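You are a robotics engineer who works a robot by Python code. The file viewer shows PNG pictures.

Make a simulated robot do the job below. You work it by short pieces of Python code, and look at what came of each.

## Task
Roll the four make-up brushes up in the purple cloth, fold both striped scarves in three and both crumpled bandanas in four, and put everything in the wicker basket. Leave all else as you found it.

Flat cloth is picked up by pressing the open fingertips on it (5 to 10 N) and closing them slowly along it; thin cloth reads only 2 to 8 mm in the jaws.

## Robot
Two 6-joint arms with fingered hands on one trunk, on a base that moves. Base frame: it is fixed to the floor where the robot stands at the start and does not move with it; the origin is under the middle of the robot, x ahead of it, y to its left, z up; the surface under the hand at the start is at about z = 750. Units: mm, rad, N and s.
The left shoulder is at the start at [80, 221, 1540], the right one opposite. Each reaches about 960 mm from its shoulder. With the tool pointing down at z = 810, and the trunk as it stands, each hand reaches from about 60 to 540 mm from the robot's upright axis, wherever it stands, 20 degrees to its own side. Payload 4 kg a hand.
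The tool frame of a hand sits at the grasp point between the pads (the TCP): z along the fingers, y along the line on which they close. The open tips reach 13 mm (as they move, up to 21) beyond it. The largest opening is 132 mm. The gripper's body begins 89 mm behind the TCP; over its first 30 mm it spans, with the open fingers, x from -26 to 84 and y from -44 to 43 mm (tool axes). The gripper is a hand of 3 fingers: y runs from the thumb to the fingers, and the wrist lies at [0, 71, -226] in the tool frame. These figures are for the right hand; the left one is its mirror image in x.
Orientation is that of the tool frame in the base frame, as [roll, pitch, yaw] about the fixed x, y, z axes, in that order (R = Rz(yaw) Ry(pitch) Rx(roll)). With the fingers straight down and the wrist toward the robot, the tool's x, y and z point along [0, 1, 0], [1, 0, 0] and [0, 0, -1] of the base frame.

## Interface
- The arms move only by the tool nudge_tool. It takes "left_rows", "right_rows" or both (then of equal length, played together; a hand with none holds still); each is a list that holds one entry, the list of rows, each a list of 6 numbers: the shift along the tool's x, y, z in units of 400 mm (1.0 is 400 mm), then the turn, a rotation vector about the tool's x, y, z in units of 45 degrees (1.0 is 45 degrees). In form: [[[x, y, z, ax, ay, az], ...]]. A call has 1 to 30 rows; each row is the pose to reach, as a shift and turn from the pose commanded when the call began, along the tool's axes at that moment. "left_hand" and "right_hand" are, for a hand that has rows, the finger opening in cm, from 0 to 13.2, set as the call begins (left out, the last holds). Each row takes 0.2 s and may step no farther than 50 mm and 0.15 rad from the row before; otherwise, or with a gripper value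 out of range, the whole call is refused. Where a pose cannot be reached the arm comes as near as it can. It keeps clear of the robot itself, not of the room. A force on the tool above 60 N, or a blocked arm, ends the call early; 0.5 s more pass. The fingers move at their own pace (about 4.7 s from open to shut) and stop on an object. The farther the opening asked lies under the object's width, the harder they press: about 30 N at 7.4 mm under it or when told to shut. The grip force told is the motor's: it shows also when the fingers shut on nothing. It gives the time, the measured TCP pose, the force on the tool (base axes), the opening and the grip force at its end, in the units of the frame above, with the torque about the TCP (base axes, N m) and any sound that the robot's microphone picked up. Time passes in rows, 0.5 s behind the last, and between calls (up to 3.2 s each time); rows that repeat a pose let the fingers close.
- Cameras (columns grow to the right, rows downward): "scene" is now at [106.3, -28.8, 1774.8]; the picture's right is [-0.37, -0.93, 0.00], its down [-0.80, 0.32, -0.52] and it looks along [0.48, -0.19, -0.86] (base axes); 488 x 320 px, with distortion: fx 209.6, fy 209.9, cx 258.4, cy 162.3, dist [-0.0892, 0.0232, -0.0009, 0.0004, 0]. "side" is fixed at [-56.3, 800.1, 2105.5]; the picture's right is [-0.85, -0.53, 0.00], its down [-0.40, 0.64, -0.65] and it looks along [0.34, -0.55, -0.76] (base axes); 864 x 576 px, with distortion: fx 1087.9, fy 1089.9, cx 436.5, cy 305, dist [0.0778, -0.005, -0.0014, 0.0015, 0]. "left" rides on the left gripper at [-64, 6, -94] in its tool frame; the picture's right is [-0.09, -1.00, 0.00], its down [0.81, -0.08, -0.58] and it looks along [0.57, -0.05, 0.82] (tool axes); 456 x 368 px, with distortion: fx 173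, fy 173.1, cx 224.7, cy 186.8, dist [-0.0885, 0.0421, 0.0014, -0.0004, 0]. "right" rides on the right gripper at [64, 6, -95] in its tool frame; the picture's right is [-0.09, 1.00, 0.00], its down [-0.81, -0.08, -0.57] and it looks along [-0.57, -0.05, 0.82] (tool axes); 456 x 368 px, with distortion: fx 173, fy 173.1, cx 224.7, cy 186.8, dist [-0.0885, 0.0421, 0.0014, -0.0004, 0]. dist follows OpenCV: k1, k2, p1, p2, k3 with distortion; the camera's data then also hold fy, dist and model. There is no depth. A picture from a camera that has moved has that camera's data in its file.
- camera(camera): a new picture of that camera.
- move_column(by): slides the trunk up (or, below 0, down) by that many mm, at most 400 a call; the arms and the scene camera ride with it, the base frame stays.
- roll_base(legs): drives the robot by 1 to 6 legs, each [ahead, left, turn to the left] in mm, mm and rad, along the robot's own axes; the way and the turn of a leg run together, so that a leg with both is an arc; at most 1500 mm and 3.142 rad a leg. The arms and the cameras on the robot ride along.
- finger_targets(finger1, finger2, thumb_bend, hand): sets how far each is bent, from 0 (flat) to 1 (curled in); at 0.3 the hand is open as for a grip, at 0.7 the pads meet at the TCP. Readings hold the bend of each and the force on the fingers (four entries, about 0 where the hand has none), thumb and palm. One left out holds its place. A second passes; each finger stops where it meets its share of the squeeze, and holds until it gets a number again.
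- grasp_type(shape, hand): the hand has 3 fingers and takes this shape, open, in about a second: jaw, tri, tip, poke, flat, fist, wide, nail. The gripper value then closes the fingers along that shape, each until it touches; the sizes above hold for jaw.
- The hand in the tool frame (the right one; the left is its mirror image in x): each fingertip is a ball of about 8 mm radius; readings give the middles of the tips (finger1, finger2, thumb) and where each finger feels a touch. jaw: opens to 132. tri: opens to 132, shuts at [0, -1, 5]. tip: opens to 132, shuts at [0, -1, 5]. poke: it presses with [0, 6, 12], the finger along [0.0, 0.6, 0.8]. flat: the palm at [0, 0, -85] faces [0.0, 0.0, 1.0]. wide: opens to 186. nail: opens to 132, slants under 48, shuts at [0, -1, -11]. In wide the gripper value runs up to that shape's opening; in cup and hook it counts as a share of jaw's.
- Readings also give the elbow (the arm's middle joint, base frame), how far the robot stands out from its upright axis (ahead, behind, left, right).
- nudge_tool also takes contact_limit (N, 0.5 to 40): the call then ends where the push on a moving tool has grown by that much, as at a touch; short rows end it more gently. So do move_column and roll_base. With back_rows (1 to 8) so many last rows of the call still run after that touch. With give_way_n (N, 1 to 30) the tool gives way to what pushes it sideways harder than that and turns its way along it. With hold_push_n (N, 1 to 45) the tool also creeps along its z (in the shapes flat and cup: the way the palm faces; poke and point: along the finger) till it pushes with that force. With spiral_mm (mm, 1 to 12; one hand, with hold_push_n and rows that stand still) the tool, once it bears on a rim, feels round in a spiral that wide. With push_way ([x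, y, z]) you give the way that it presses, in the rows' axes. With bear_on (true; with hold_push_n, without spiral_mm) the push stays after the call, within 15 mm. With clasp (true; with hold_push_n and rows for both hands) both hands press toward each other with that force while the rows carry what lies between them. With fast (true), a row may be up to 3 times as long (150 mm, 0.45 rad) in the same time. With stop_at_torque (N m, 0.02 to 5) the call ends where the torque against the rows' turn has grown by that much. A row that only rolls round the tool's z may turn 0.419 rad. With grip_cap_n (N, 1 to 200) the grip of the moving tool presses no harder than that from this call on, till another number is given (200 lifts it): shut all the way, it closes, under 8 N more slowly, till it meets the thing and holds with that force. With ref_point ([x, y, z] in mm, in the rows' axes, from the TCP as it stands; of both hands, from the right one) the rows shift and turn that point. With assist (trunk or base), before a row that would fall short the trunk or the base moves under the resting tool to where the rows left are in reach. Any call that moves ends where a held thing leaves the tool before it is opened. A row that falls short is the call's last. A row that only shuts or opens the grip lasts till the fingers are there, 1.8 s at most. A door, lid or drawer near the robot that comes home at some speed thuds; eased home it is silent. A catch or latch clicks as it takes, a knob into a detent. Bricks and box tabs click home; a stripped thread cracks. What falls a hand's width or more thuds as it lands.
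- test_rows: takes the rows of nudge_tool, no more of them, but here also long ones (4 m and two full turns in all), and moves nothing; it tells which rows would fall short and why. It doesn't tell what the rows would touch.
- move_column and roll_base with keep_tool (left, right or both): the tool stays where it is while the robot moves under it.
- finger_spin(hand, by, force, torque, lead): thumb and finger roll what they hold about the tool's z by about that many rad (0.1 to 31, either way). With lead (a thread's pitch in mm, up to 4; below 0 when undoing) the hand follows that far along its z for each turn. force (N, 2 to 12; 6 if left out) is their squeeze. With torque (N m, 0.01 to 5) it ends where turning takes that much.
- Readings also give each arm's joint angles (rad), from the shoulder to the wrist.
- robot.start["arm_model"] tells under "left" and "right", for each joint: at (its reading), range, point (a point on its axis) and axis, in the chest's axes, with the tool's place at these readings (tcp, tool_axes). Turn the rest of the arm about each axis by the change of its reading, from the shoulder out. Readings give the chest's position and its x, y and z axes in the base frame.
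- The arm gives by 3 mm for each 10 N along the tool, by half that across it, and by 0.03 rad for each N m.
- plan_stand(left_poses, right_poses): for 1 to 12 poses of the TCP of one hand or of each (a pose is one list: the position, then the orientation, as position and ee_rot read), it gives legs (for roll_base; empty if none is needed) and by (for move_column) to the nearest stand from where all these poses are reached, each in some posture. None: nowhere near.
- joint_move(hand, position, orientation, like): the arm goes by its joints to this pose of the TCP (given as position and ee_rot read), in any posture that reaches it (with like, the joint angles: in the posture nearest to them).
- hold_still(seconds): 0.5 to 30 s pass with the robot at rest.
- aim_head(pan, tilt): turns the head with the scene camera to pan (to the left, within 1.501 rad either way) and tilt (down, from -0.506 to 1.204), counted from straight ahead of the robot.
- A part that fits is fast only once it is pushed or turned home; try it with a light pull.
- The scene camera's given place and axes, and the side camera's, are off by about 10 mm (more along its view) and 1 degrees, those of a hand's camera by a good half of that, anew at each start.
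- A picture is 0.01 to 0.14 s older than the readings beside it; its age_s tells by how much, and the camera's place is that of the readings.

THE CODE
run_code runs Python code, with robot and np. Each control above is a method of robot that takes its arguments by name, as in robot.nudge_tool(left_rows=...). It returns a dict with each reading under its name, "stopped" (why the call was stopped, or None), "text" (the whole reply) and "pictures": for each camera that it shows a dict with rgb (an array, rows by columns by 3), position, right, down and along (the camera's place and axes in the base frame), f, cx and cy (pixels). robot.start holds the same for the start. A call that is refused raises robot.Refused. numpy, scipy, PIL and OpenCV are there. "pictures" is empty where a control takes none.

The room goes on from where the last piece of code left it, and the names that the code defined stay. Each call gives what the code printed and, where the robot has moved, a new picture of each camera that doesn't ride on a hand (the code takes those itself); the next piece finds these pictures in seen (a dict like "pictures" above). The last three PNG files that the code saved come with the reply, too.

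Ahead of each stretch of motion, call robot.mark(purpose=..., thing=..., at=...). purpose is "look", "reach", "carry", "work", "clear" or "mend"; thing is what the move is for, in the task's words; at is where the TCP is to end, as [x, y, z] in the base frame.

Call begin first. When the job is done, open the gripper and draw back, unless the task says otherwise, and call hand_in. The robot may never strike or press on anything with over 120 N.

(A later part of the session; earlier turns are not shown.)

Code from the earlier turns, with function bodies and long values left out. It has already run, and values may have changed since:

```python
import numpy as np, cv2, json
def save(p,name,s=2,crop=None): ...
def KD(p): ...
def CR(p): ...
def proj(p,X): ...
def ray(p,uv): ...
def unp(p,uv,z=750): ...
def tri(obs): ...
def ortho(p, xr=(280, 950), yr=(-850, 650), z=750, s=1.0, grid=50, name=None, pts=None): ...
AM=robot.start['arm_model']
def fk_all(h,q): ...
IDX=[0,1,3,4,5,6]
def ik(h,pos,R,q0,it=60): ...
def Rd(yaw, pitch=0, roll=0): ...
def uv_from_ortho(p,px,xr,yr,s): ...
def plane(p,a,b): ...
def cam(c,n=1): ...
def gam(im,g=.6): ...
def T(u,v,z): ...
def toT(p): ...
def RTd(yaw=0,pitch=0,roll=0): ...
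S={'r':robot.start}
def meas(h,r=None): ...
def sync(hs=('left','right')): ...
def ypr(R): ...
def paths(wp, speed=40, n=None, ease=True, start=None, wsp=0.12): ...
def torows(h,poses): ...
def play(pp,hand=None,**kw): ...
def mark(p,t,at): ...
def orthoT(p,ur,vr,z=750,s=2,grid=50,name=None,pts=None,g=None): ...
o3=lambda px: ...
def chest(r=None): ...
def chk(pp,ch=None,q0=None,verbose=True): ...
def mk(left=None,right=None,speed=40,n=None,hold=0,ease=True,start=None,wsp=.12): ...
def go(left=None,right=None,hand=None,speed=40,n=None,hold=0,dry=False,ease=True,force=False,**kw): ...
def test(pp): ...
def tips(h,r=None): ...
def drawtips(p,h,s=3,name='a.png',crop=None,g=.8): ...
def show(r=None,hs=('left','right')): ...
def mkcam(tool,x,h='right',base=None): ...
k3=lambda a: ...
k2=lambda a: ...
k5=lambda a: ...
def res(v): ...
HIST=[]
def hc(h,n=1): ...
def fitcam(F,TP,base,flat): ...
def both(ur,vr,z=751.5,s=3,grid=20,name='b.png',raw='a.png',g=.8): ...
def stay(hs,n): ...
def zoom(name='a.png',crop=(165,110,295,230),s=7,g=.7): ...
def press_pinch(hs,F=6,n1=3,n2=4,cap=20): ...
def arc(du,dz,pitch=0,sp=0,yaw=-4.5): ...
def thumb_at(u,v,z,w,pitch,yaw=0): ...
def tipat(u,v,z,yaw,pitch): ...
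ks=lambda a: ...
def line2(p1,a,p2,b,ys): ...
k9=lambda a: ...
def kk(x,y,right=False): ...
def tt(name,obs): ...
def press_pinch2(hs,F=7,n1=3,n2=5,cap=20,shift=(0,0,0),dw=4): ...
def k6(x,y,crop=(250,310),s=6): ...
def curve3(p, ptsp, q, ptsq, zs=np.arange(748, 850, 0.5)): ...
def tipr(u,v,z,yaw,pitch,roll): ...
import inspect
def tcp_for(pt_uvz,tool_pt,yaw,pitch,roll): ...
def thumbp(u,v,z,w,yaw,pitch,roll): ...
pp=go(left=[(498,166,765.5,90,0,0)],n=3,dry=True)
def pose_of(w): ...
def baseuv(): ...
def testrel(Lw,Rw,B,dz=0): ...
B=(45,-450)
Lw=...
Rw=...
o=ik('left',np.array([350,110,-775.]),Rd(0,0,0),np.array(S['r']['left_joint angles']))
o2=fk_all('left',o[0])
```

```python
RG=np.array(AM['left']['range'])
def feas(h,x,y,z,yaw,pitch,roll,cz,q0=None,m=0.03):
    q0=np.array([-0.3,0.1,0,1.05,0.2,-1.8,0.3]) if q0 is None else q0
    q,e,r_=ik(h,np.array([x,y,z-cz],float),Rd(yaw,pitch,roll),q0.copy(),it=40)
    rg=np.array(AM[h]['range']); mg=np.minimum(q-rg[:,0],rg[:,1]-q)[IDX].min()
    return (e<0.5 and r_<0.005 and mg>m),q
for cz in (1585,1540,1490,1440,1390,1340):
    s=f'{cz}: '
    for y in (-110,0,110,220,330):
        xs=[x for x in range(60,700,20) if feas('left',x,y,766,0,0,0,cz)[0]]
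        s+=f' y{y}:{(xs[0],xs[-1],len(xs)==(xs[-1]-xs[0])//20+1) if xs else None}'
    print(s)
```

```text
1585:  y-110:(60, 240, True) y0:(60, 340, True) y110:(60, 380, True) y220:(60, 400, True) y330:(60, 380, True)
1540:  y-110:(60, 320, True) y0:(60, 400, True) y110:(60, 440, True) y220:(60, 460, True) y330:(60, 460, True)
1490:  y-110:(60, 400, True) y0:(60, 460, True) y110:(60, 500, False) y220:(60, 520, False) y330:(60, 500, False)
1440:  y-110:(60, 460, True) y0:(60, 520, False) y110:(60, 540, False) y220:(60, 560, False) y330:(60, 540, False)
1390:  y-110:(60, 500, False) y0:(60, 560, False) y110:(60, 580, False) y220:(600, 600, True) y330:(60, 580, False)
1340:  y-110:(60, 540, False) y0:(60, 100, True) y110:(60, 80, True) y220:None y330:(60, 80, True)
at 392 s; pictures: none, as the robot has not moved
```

```python
def ivs(xs,st=20):
    out=[]
    for x in xs:
        if out and x-out[-1][1]==st: out[-1][1]=x
        else: out.append([x,x])
    return out
for cz in (1515,1490,1465,1440,1415):
    s=f'{cz}: '
    for y in (-110,0,110,220,330):
        xs=[x for x in range(100,700,20) if feas('left',x,y,766,0,0,0,cz)[0]]
        s+=f' y{y}:{ivs(xs)}'
    print(s)
print('min pitch needed at z=850')
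for cz in (1540,1490,1440):
    for y in (-110,0,110,220,330):
        s=f'{cz} y{y}: '
        for x in (120,200,280,360,440,520,600):
            ps_=[p for p in range(-10,60,5) if feas('left',x,y,850,0,p,0,cz)[0]]
            s+=f' x{x}:{ps_[0] if ps_ else None}'
        print(s)
```

```text
1515:  y-110:[[100, 360]] y0:[[100, 440]] y110:[[100, 480]] y220:[[100, 500]] y330:[[100, 480]]
1490:  y-110:[[100, 400]] y0:[[100, 460]] y110:[[100, 300], [360, 500]] y220:[[100, 220], [420, 520]] y330:[[100, 300], [360, 500]]
1465:  y-110:[[100, 420]] y0:[[100, 500]] y110:[[100, 200], [480, 520]] y220:[[100, 140], [500, 540]] y330:[[100, 200], [480, 520]]
1440:  y-110:[[100, 460]] y0:[[100, 240], [460, 520]] y110:[[100, 160], [520, 540]] y220:[[100, 100], [540, 560]] y330:[[100, 160], [520, 540]]
1415:  y-110:[[100, 480]] y0:[[100, 180], [500, 540]] y110:[[100, 140], [560, 560]] y220:[[580, 580]] y330:[[100, 140], [560, 560]]
min pitch needed at z=850
1540 y-110:  x120:-10 x200:-10 x280:-10 x360:-10 x440:0 x520:20 x600:45
1540 y0:  x120:-10 x200:-5 x280:0 x360:5 x440:-10 x520:5 x600:20
1540 y110:  x120:-5 x200:5 x280:10 x360:10 x440:10 x520:0 x600:15
1540 y220:  x120:0 x200:5 x280:10 x360:10 x440:10 x520:-5 x600:10
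1540 y330:  x120:-5 x200:5 x280:10 x360:10 x440:10 x520:-5 x600:15
1490 y-110:  x120:-10 x200:-5 x280:0 x360:5 x440:-10 x520:10 x600:25
1490 y0:  x120:-10 x200:5 x280:10 x360:15 x440:15 x520:-5 x600:15
1490 y110:  x120:0 x200:10 x280:15 x360:20 x440:20 x520:15 x600:5
1490 y220:  x120:5 x200:15 x280:15 x360:20 x440:20 x520:20 x600:5
1490 y330:  x120:0 x200:10 x280:15 x360:20 x440:20 x520:15 x600:5
1440 y-110:  x120:-10 x200:5 x280:15 x360:20 x440:15 x520:0 x600:20
1440 y0:  x120:0 x200:15 x280:20 x360:25 x440:25 x520:20 x600:5
1440 y110:  x120:5 x200:15 x280:25 x360:25 x440:30 x520:25 x600:20
1440 y220:  x120:10 x200:20 x280:25 x360:25 x440:30 x520:30 x600:25
1440 y330:  x120:5 x200:15 x280:25 x360:25 x440:30 x520:25 x600:20
at 392 s; pictures: none, as the robot has not moved
```

```python
ps=cam('side',2)
# an older side picture with less occlusion is not needed; draw orthos at two heights
orthoT(ps,(0,700),(-300,350),z=250,s=1.5,grid=50,name='a.png',g=0.6)
x=HIST[131]; orthoT(x,(0,700),(-300,350),z=250,s=1.5,grid=50,name='b.png',g=0.7)
save(ps,'c.png',4,(400,340,700,576))
```

```text
at 392 s; pictures: a.png, b.png, c.png
```

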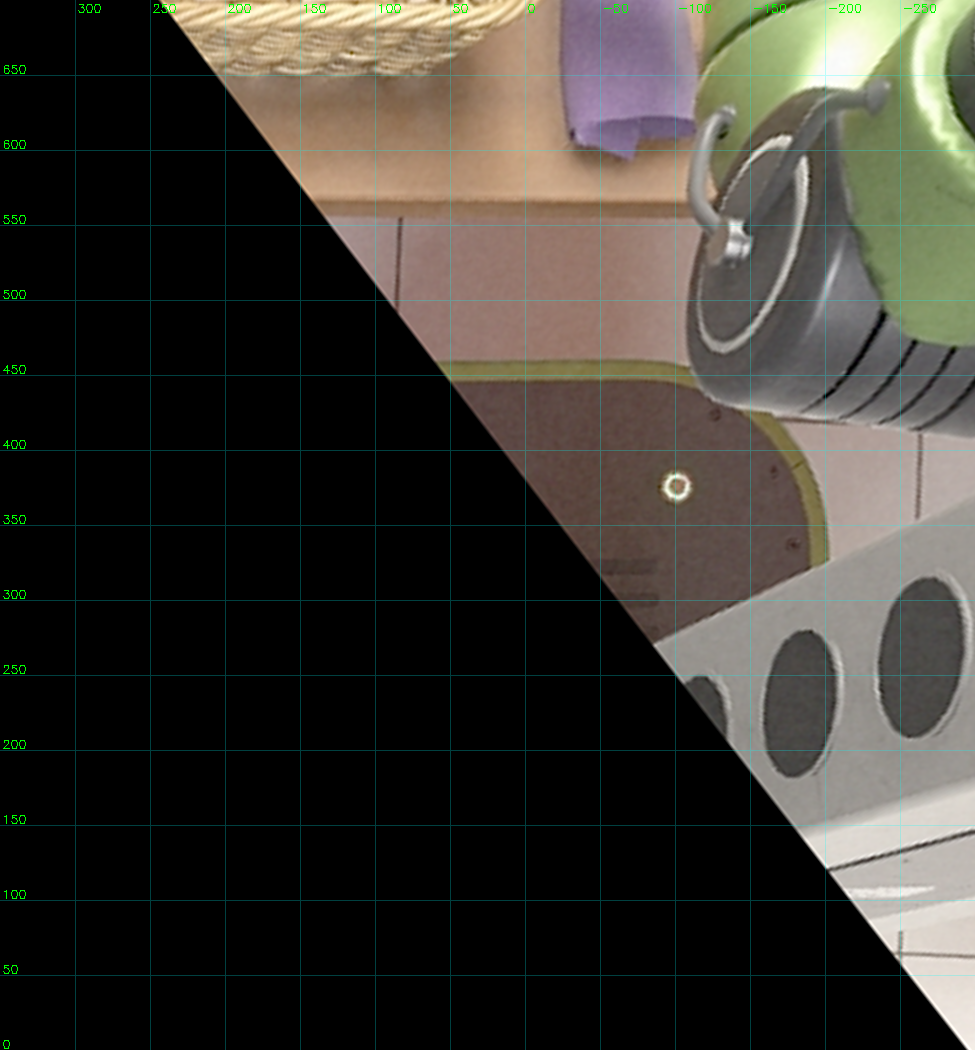

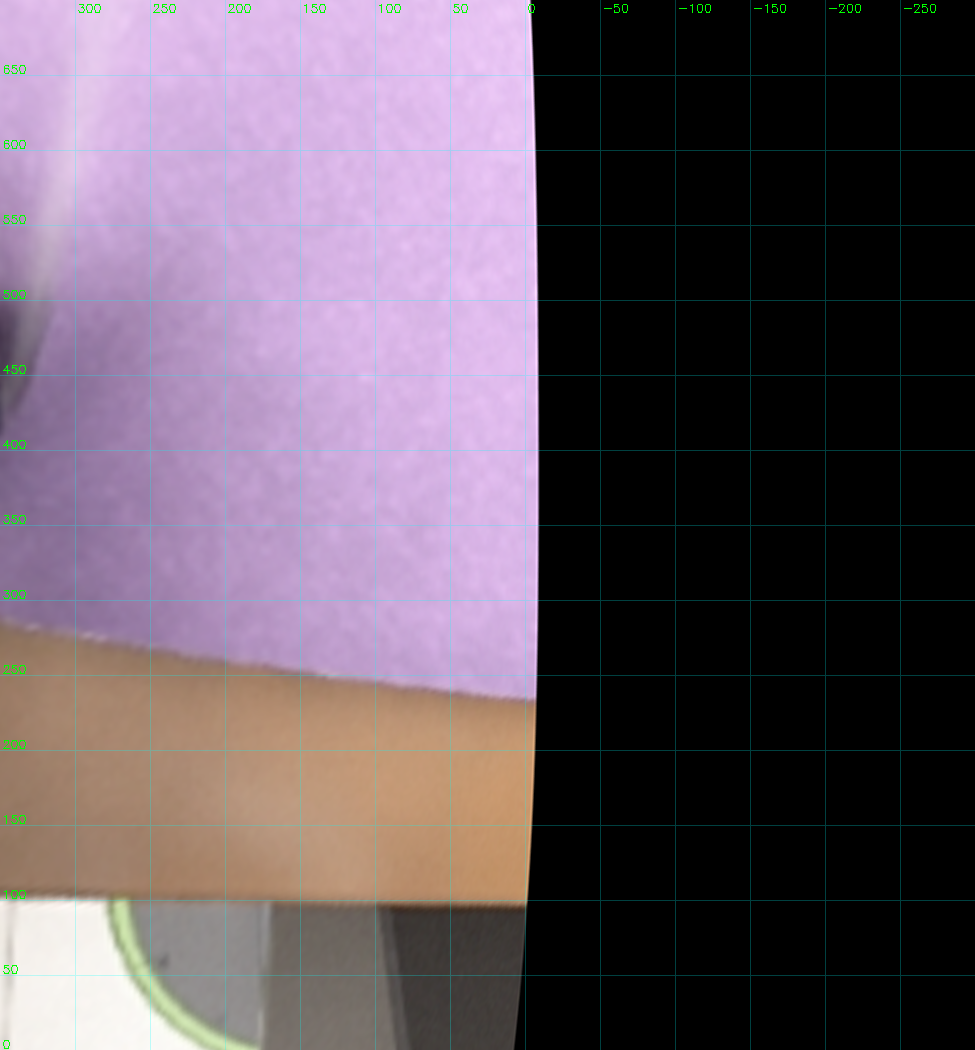

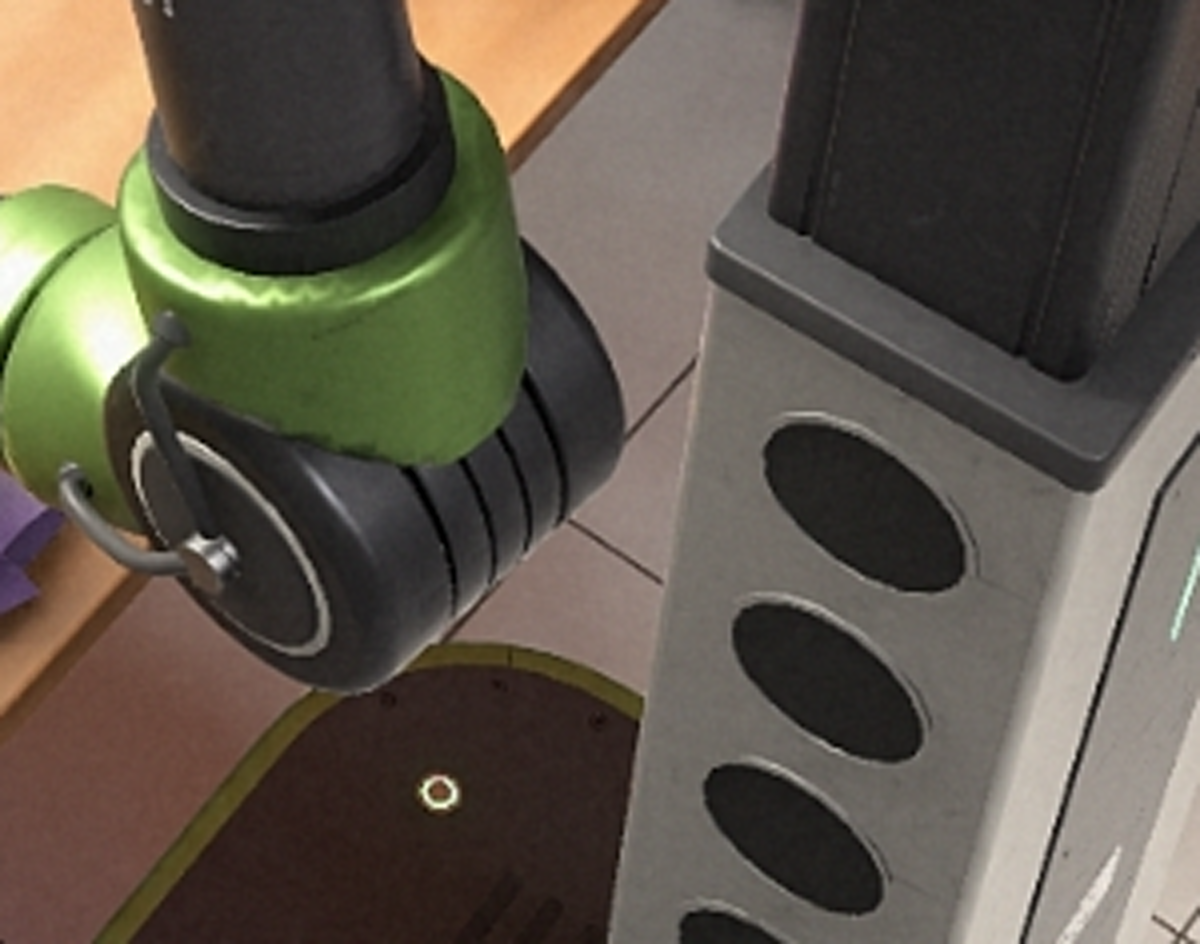

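```python
for px in [(760,384),(812,415),(863,446),(585,330),(597,342)]:
    print(px,np.round(toT(unp(ps,px,0)),0))
pr=hc('right',2); save(pr,'a.png',3)
save(ps,'b.png',3,(520,0,864,470))
pc=cam('scene',3); save(pc,'c.png',6,(300,60,488,260))
```

```text
(760, 384) [[ 205. -922.    0.]]
(812, 415) [[  70. -913.    0.]]
(863, 446) [[ -56. -903.    0.]]
(585, 330) [[ 624. -810.    0.]]
(597, 342) [[ 580. -796.    0.]]
at 392 s; pictures: a.png, b.png, c.png
```

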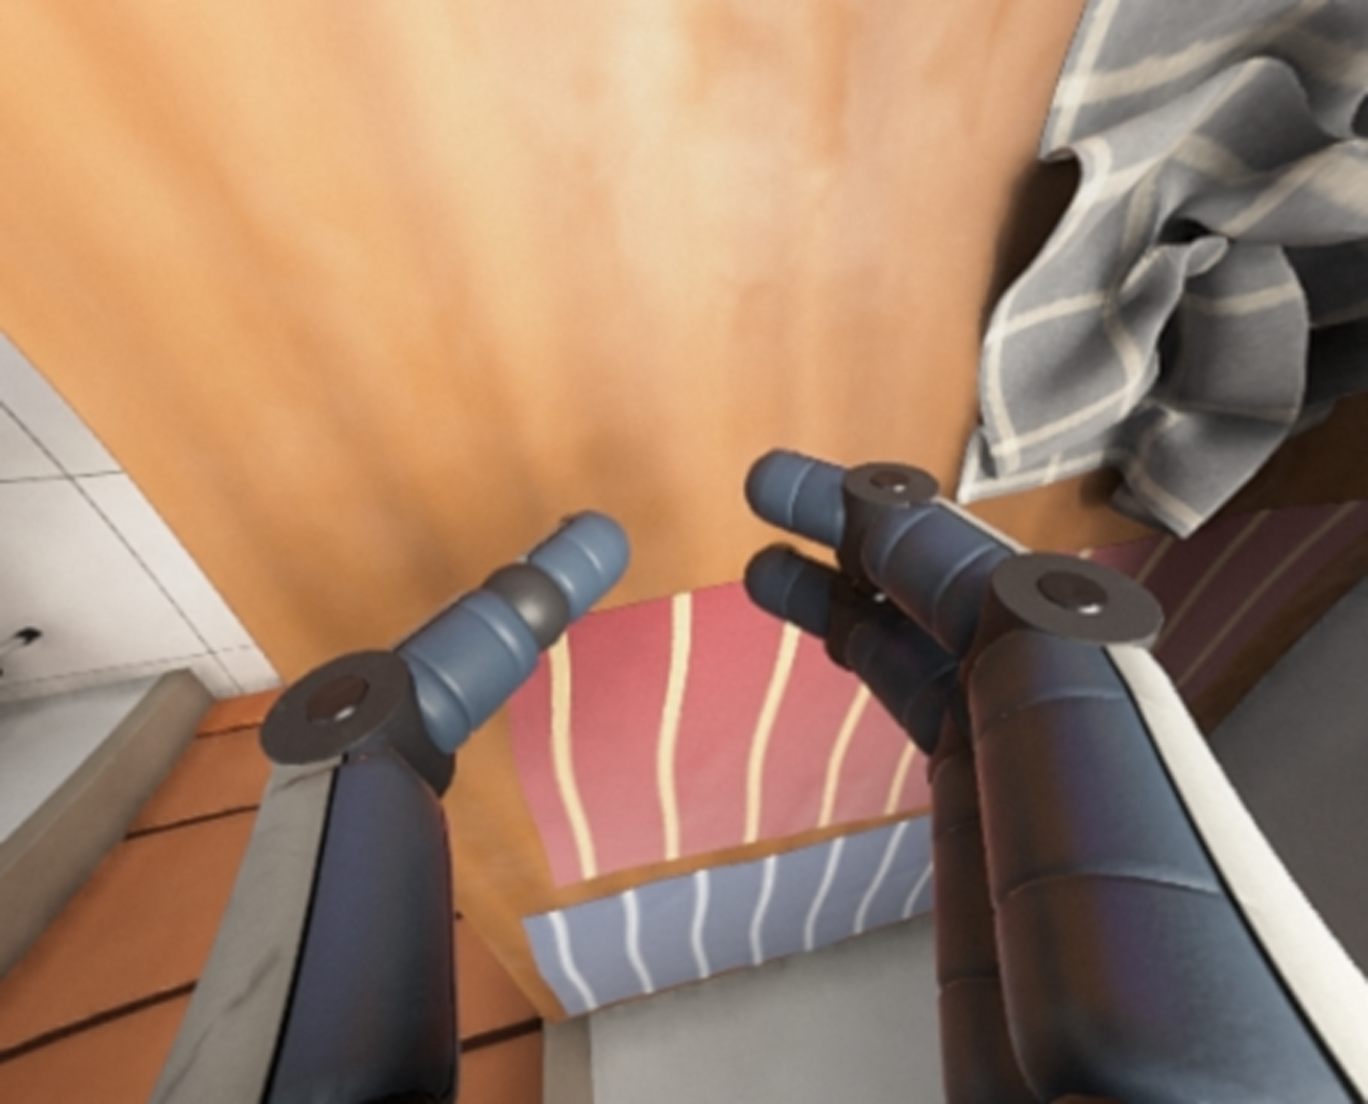

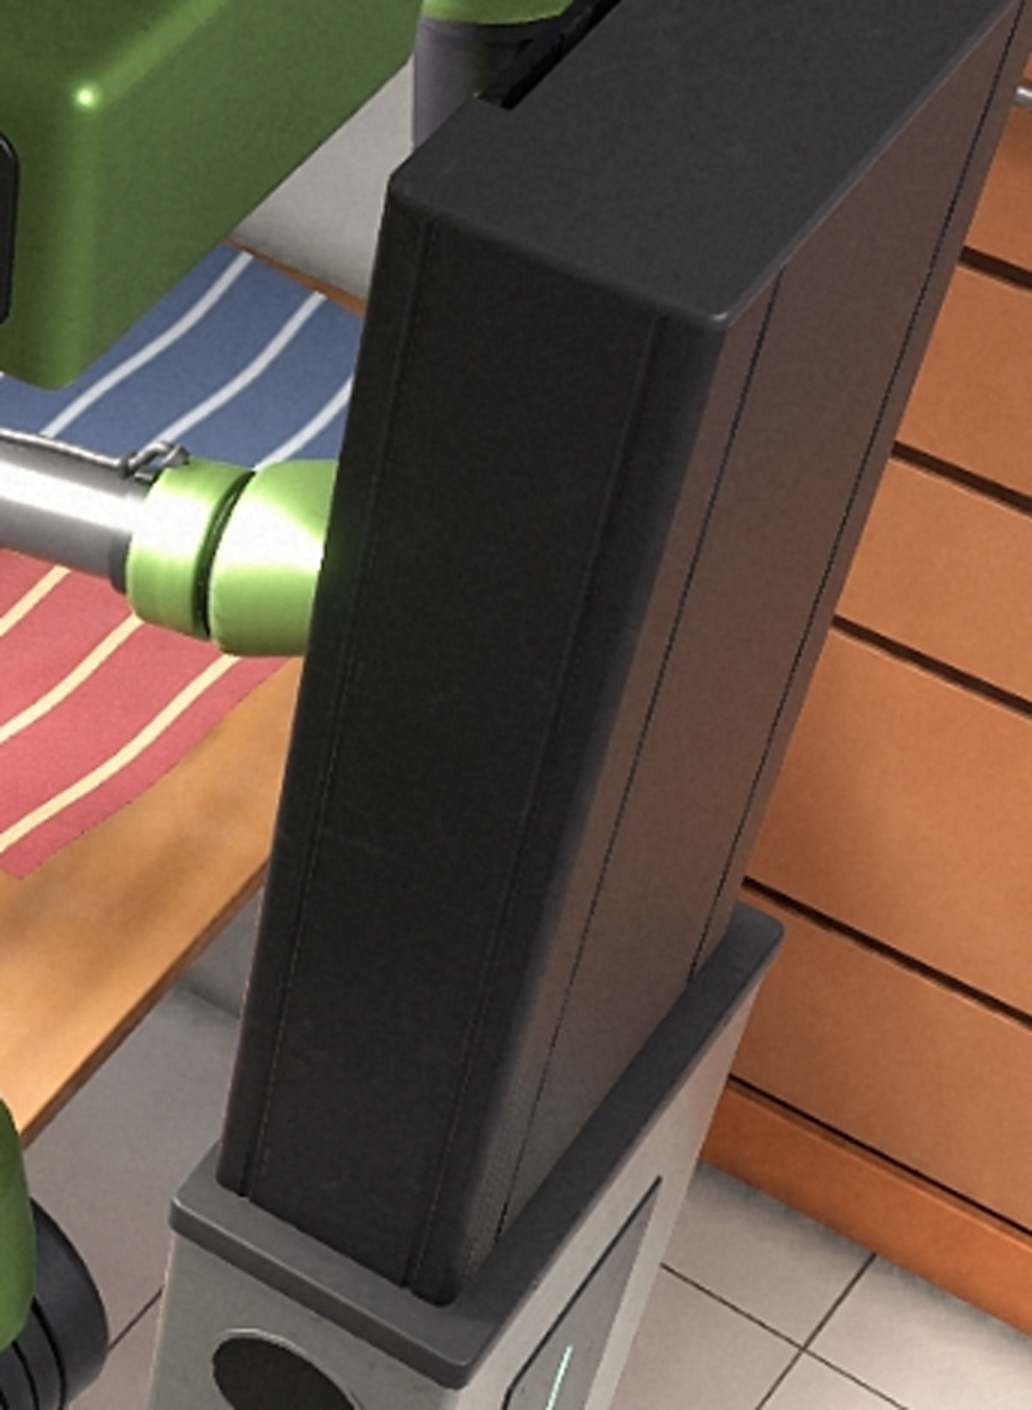

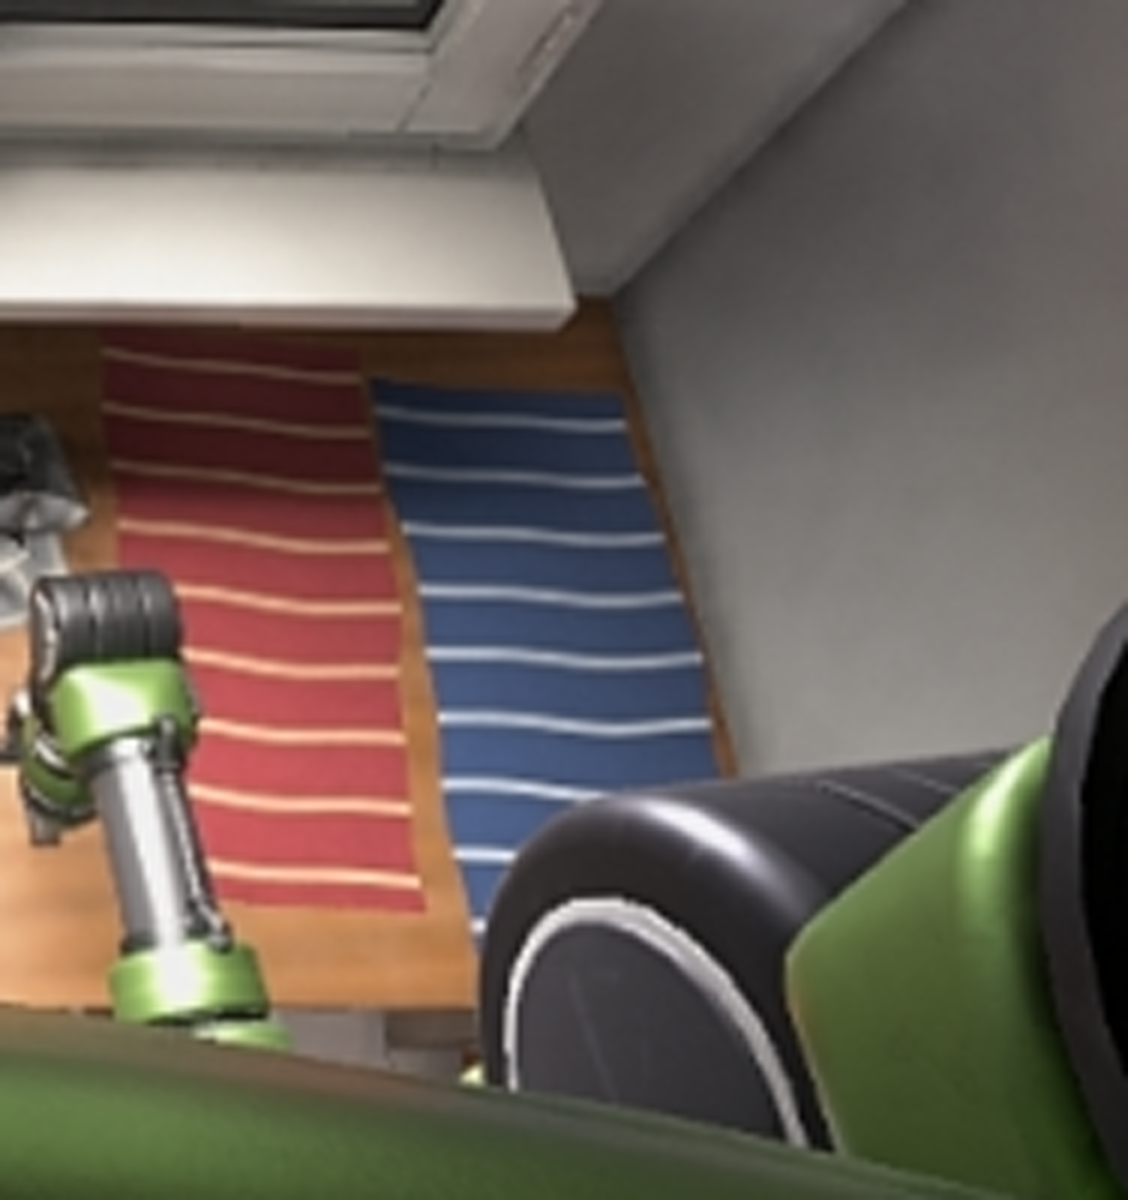

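```python
for px in [(596.7,79.5),(640,98)]:
    print('wall',np.round(toT(unp(ps,px,750)),0))
for px in [(520+250/3,252/3),(520+322/3,293/3)]:
    print('blue R edge',np.round(toT(unp(ps,px,751)),0))
for z in (900,1000,1050): print('handle',np.round(toT(unp(ps,(860,32),z)),0))
for nm,px in [('frame foot front',(545/3,1018/3)),('frame foot back',(590/3,1010/3)),('wall',(760/3,962/3)),('wall',(925/3,915/3))]:
    print(nm,np.round(toT(unp(pr,px,750)),0))
orthoT(pc,(340,1060),(-860,-200),z=751,s=1.6,grid=50,name='a.png',g=0.7)
orthoT(ps,(340,1060),(-860,-200),z=751,s=1.6,grid=50,name='b.png',g=0.7)
orthoT(pr,(340,1060),(-860,-200),z=751,s=1.6,grid=50,name='c.png',g=0.7)
```

```text
wall [[ 683. -799.  750.]]
wall [[ 585. -801.  750.]]
blue R edge [[ 664. -794.  751.]]
blue R edge [[ 604. -786.  751.]]
handle [[  283. -1024.   900.]]
handle [[ 249. -873. 1000.]]
handle [[ 232. -798. 1050.]]
frame foot front [[ 368. -781.  750.]]
frame foot back [[ 413. -796.  750.]]
wall [[ 606. -801.  750.]]
wall [[ 815. -815.  750.]]
at 392 s; pictures: a.png, b.png, c.png
```

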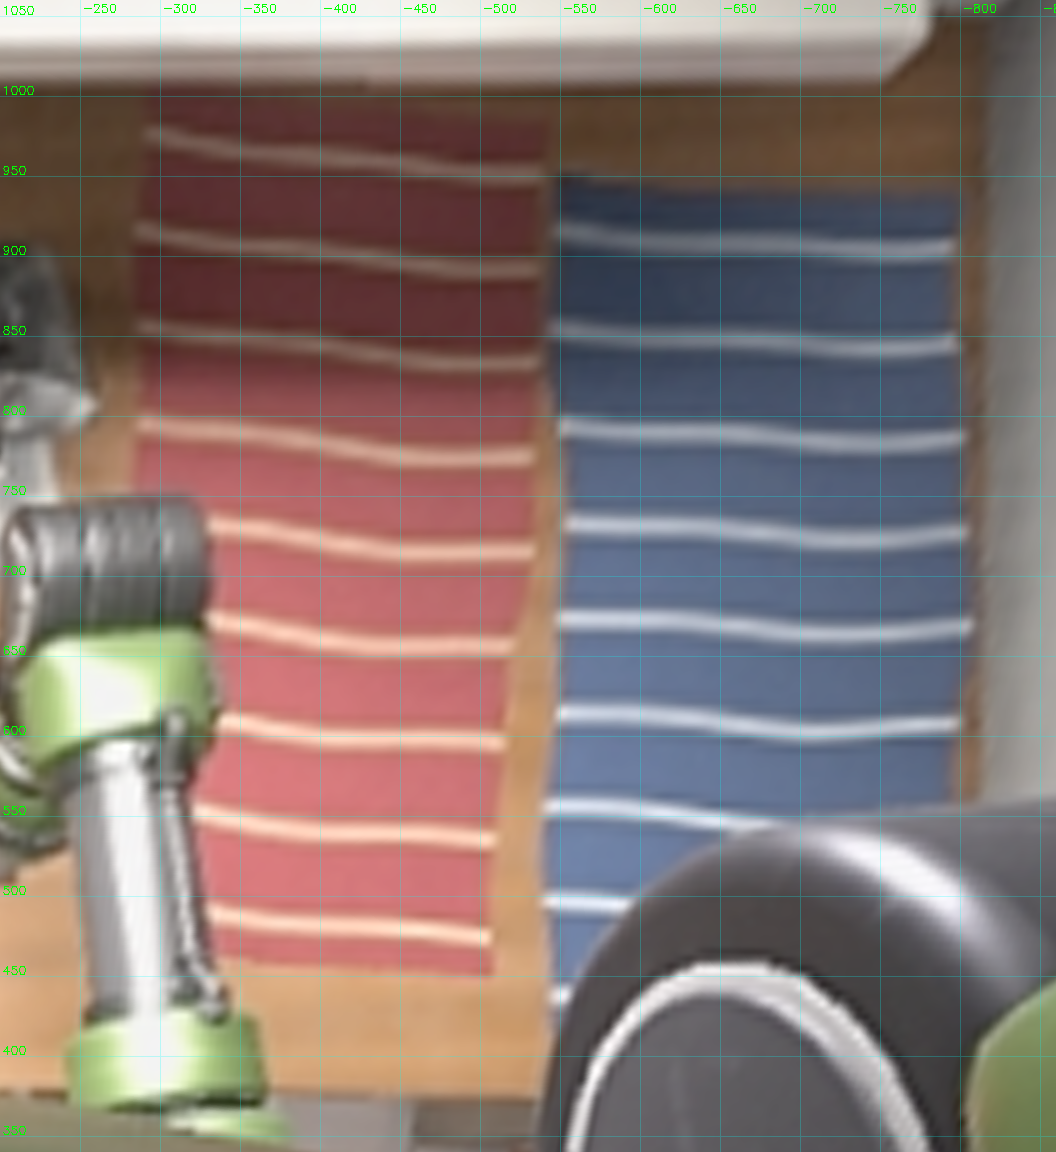

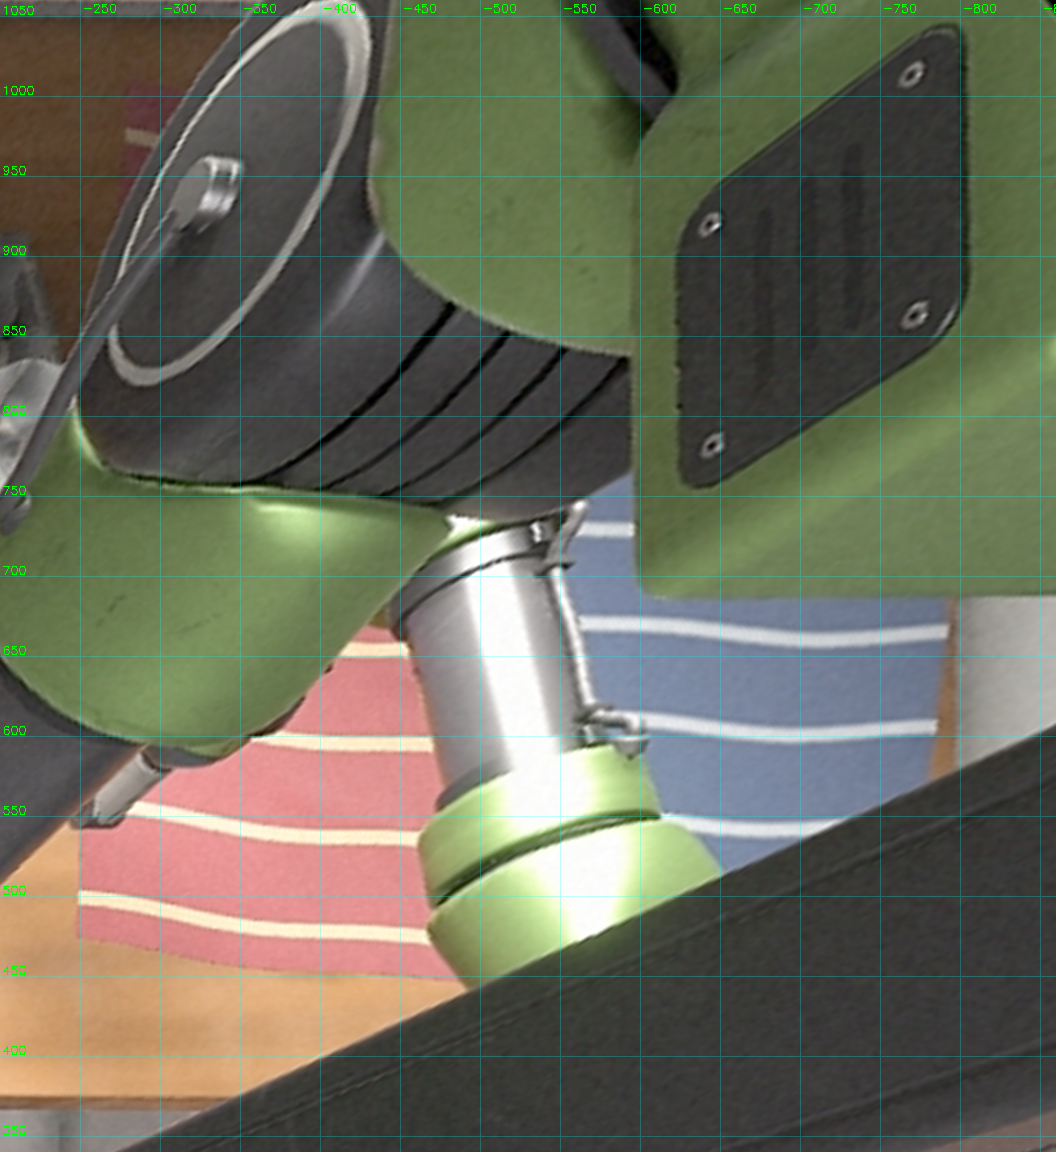

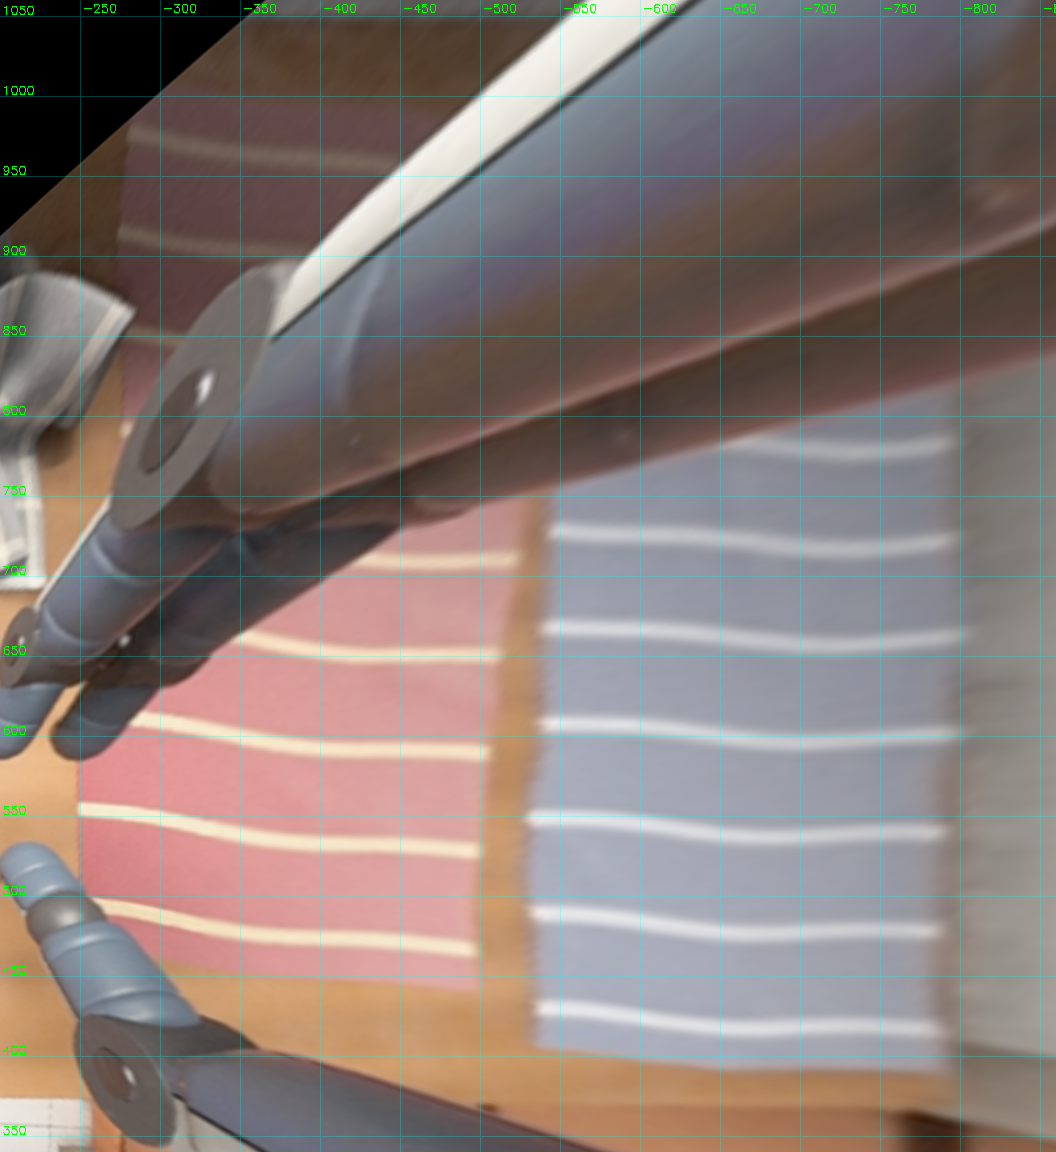

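```python
def Rz_(d):
    a=np.radians(d); return np.array([[np.cos(a),-np.sin(a),0],[np.sin(a),np.cos(a),0],[0,0,1]])
# boxes in uvz: (lo,hi)
BOX={'wall':((415,-1000,0),(1100,-800,2500)),'frame':((340,-1000,0),(420,-783,2200)),'door':((-520,-1000,0),(345,-900,2200)),
     'handle':((130,-910,960),(290,-840,1050)),'frame2':((-600,-1000,0),(-470,-780,2200)),'sill':((865,-700,960),(1100,700,992)),'back':((1037,-1000,0),(1200,1000,2500))}
def dbox(p,b):
    lo,hi=np.array(b[0]),np.array(b[1]); d=np.maximum(np.maximum(lo-p,p-hi),0); return np.linalg.norm(d)
def spheres(h,q,w=26):
    p,R,pts,axs=fk_all(h,q)[:4]; pts=np.array(pts); sg=1 if h=='right' else -1
    Sx=[('sh',pts[1],100),('ua',(pts[1]+pts[3])/2,62),('el',pts[3],88),('fa',pts[4],58),('fa2',(pts[4]+pts[5])/2,48),('wr',pts[5],62),('w2',pts[6],48)]
    for nm,t,rad in [('body',(0,0,-110),44),('cam',(64*sg,6,-100),27),('pipf1',(13,w/2+33,-46),14),('pipf2',(-13,w/2+33,-46),14),('pipt',(0,-w/2-33,-46),14),('tip1',(12,w/2+8,5),9),('tip2',(-12,w/2+8,5),9)]:
        Sx.append((nm,p+R@np.array(t,float),rad))
    return Sx
def evalpath(h,W,B,cz=1540,q0=None):
    Rb=Rz_(B[2]); o=np.array([B[0],B[1],cz]); sg=1 if h=='left' else -1
    q=np.array([-0.3*sg,0.1,0,1.05,0.2*sg,-1.8,0.3*sg]) if q0 is None else q0.copy()
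    rg=np.array(AM[h]['range']); out=[]
    for w in W:
        pos=Rb.T@(np.array(w[:3],float)-o); R=Rb.T@Rd(w[3],w[4],w[5])
        q,e,r_=ik(h,pos,R,q.copy(),it=40)
        mg=np.minimum(q-rg[:,0],rg[:,1]-q)[IDX].min()
        cl=min((dbox(o+Rb@c,b)-rad,nm,bn) for nm,c,rad in spheres(h,q) for bn,b in BOX.items())
        el=fk_all(h,q)[2][3]
        out.append((e<0.5 and r_<0.005,mg,cl,el))
    return out
def rep(Lw,Rw,B,cz=1540):
    for h,W in (('left',Lw),('right',Rw)):
        if not W: continue
        o=evalpath(h,W,B,cz)
        print(h,'ok',[int(x[0]) for x in o],'mg',[round(x[1],2) for x in o]); print('   clear',[(int(x[2][0]),x[2][1]) for x in o]); print('   elbow',[tuple(int(t) for t in x[3][:2]) for x in o])
def testrel(Lw,Rw,B,cz=None):
    b,hd=baseuv(); c0=S['r']['chest position'][2]; cz=c0 if cz is None else cz
    M=Rz_(hd-B[2]); pp={}
    for h,W in (('left',Lw),('right',Rw)):
        if not W: continue
        pp[h]=[]
        for w in W:
            p=np.array([b[0],b[1],c0])+M@(np.array(w[:3],float)-np.array([B[0],B[1],cz]))
            pp[h].append(pose_of((p[0],p[1],p[2],w[3]+hd-B[2],w[4],w[5])))
    return test(pp)
LB1=[(430,-556,815,0,8,-5),(412,-556,766,0,-2,-5),(390,-556,800,0,3,-5),(300,-556,815,0,8,-5),(215,-556,815,0,10,-5),(290,-556,880,0,20,-5),(400,-556,890,0,25,-5),(540,-556,775,0,15,-5)]
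RB1=[(430,-745,815,0,8,-8),(402,-745,766,0,-2,-8),(380,-745,800,0,3,-8),(300,-745,815,0,8,-8),(215,-745,815,0,10,-8),(290,-745,880,0,20,-8),(400,-745,890,0,25,-8),(540,-745,775,0,15,-8)]
for B in [(20,-520,0),(20,-500,-12),(40,-480,-20),(0,-540,-5)]:
    print(B); rep(LB1,RB1,B); testrel(LB1,RB1,B)
```

```text
(20, -520, 0)
left ok [1, 1, 1, 1, 1, 1, 1, 0] mg [np.float64(0.3), np.float64(0.3), np.float64(0.28), np.float64(0.31), np.float64(0.44), np.float64(0.33), np.float64(0.3), np.float64(0.0)]
   clear [(144, 'cam'), (144, 'cam'), (144, 'cam'), (151, 'cam'), (192, 'cam'), (161, 'cam'), (144, 'cam'), (168, 'cam')]
   elbow [(182, 153), (267, 105), (173, 155), (87, 210), (52, 258), (51, 253), (90, 208), (326, 90)]
right ok [1, 1, 1, 1, 1, 1, 1, 1] mg [np.float64(0.12), np.float64(0.17), np.float64(0.08), np.float64(0.13), np.float64(0.24), np.float64(0.19), np.float64(0.19), np.float64(0.49)]
   clear [(9, 'body'), (9, 'body'), (9, 'body'), (8, 'wr'), (42, 'el'), (26, 'pipf2'), (7, 'body'), (0, 'fa')]
   elbow [(127, -216), (174, -213), (104, -218), (0, -229), (-78, -249), (-71, -243), (9, -227), (248, -209)]
test 8 rows: ['left hand would fall short: row 8 (row 8: the arm is stretched; short by 14.0 mm and 0.017 rad; the last pose is in reach with the trunk moved by -100.0 mm; with assist the robot looks for a place from which the rows are in reach)']
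(20, -500, -12)
left ok [1, 1, 1, 1, 1, 1, 1, 1] mg [np.float64(0.28), np.float64(0.36), np.float64(0.27), np.float64(0.36), np.float64(0.52), np.float64(0.38), np.float64(0.32), np.float64(0.51)]
   clear [(144, 'cam'), (144, 'cam'), (144, 'cam'), (151, 'cam'), (192, 'cam'), (161, 'cam'), (144, 'cam'), (161, 'cam')]
   elbow [(153, 187), (212, 165), (144, 188), (63, 230), (38, 273), (31, 270), (65, 228), (268, 158)]
right ok [1, 1, 1, 1, 1, 1, 1, 0] mg [np.float64(0.15), np.float64(0.26), np.float64(0.11), np.float64(0.11), np.float64(0.19), np.float64(0.16), np.float64(0.18), np.float64(0.16)]
   clear [(9, 'body'), (9, 'body'), (9, 'body'), (8, 'wr'), (56, 'wr'), (26, 'pipf2'), (7, 'body'), (-18, 'el')]
   elbow [(175, -194), (234, -179), (152, -200), (44, -229), (-37, -256), (-25, -251), (55, -225), (328, -156)]
test 8 rows: ['right hand would fall short: row 8 (row 8: the arm is stretched; short by 12.0 mm and 0.017 rad; the last pose is in reach with the trunk moved by -100.0 mm; with assist the robot looks for a place from which the rows are in reach)']
(40, -480, -20)
left ok [1, 1, 1, 1, 1, 1, 1, 1] mg [np.float64(0.29), np.float64(0.34), np.float64(0.29), np.float64(0.42), np.float64(0.61), np.float64(0.44), np.float64(0.36), np.float64(0.54)]
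   clear [(144, 'cam'), (144, 'cam'), (144, 'cam'), (151, 'cam'), (192, 'cam'), (161, 'cam'), (144, 'cam'), (161, 'cam')]
   elbow [(118, 205), (169, 190), (111, 206), (43, 246), (33, 285), (20, 285), (40, 244), (212, 189)]
right ok [1, 1, 1, 1, 1, 1, 1, 0] mg [np.float64(0.17), np.float64(0.3), np.float64(0.12), np.float64(0.12), np.float64(0.19), np.float64(0.16), np.float64(0.18), np.float64(0.05)]
   clear [(9, 'body'), (9, 'body'), (9, 'body'), (8, 'wr'), (56, 'wr'), (26, 'pipf2'), (7, 'body'), (-12, 'el')]
   elbow [(185, -180), (249, -157), (162, -188), (56, -227), (-25, -257), (-13, -253), (67, -223), (336, -124)]
test 8 rows: ['right hand would fall short: row 8 (row 8: the arm is stretched; short by 24.0 mm and 0.017 rad; the last pose is in reach with the trunk moved by -50.0 mm; with assist the robot looks for a place from which the rows are in reach)']
(0, -540, -5)
left ok [1, 1, 1, 1, 1, 1, 1, 0] mg [np.float64(0.27), np.float64(0.4), np.float64(0.25), np.float64(0.29), np.float64(0.42), np.float64(0.31), np.float64(0.29), np.float64(0.0)]
   clear [(144, 'cam'), (144, 'cam'), (144, 'cam'), (151, 'cam'), (192, 'cam'), (161, 'cam'), (144, 'cam'), (160, 'cam')]
   elbow [(177, 175), (250, 147), (167, 177), (73, 222), (34, 270), (31, 263), (78, 219), (342, 125)]
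right ok [1, 1, 1, 1, 1, 1, 1, 0] mg [np.float64(0.14), np.float64(0.24), np.float64(0.1), np.float64(0.11), np.float64(0.19), np.float64(0.15), np.float64(0.17), np.float64(0.26)]
   clear [(8, 'fa2'), (8, 'fa2'), (7, 'fa2'), (8, 'wr'), (12, 'el'), (20, 'el'), (7, 'body'), (-29, 'el')]
   elbow [(170, -199), (227, -188), (147, -203), (41, -230), (-35, -263), (-26, -255), (52, -226), (316, -172)]
test 8 rows: ['left hand would fall short: row 8 (row 8: the arm is stretched; short by 7.0 mm and 0.0 rad; the last pose is in reach with the trunk moved by -100.0 mm; with assist the robot looks for a place from which the rows are in reach)', 'right hand would fall short: row 8 (row 8: the arm is stretched; short by 5.0 mm and 0.0 rad; the last pose is in reach with the trunk moved by -100.0 mm; with assist the robot looks for a place from which the rows are in reach)']
at 392 s; pictures: scene, side
```

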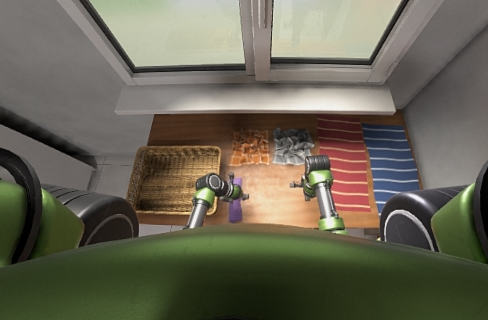

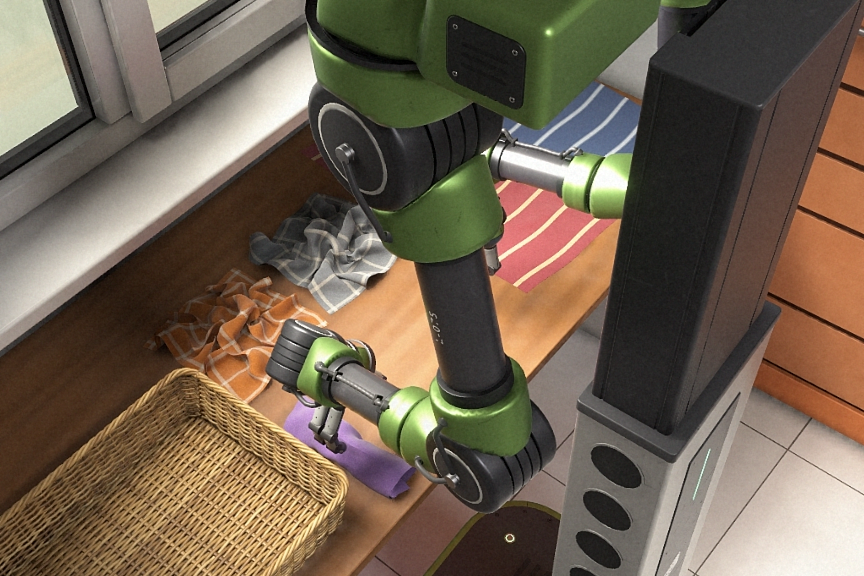

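```python
ps=cam('side',4)
orthoT(ps,(650,940),(-280,250),z=760,s=3,grid=50,name='a.png',g=0.6)
orthoT(pc,(650,940),(-280,250),z=760,s=3,grid=50,name='b.png',g=0.6)
save(ps,'c.png',6,(140,180,420,420))
```

```text
at 392 s; pictures: a.png, b.png, c.png
```

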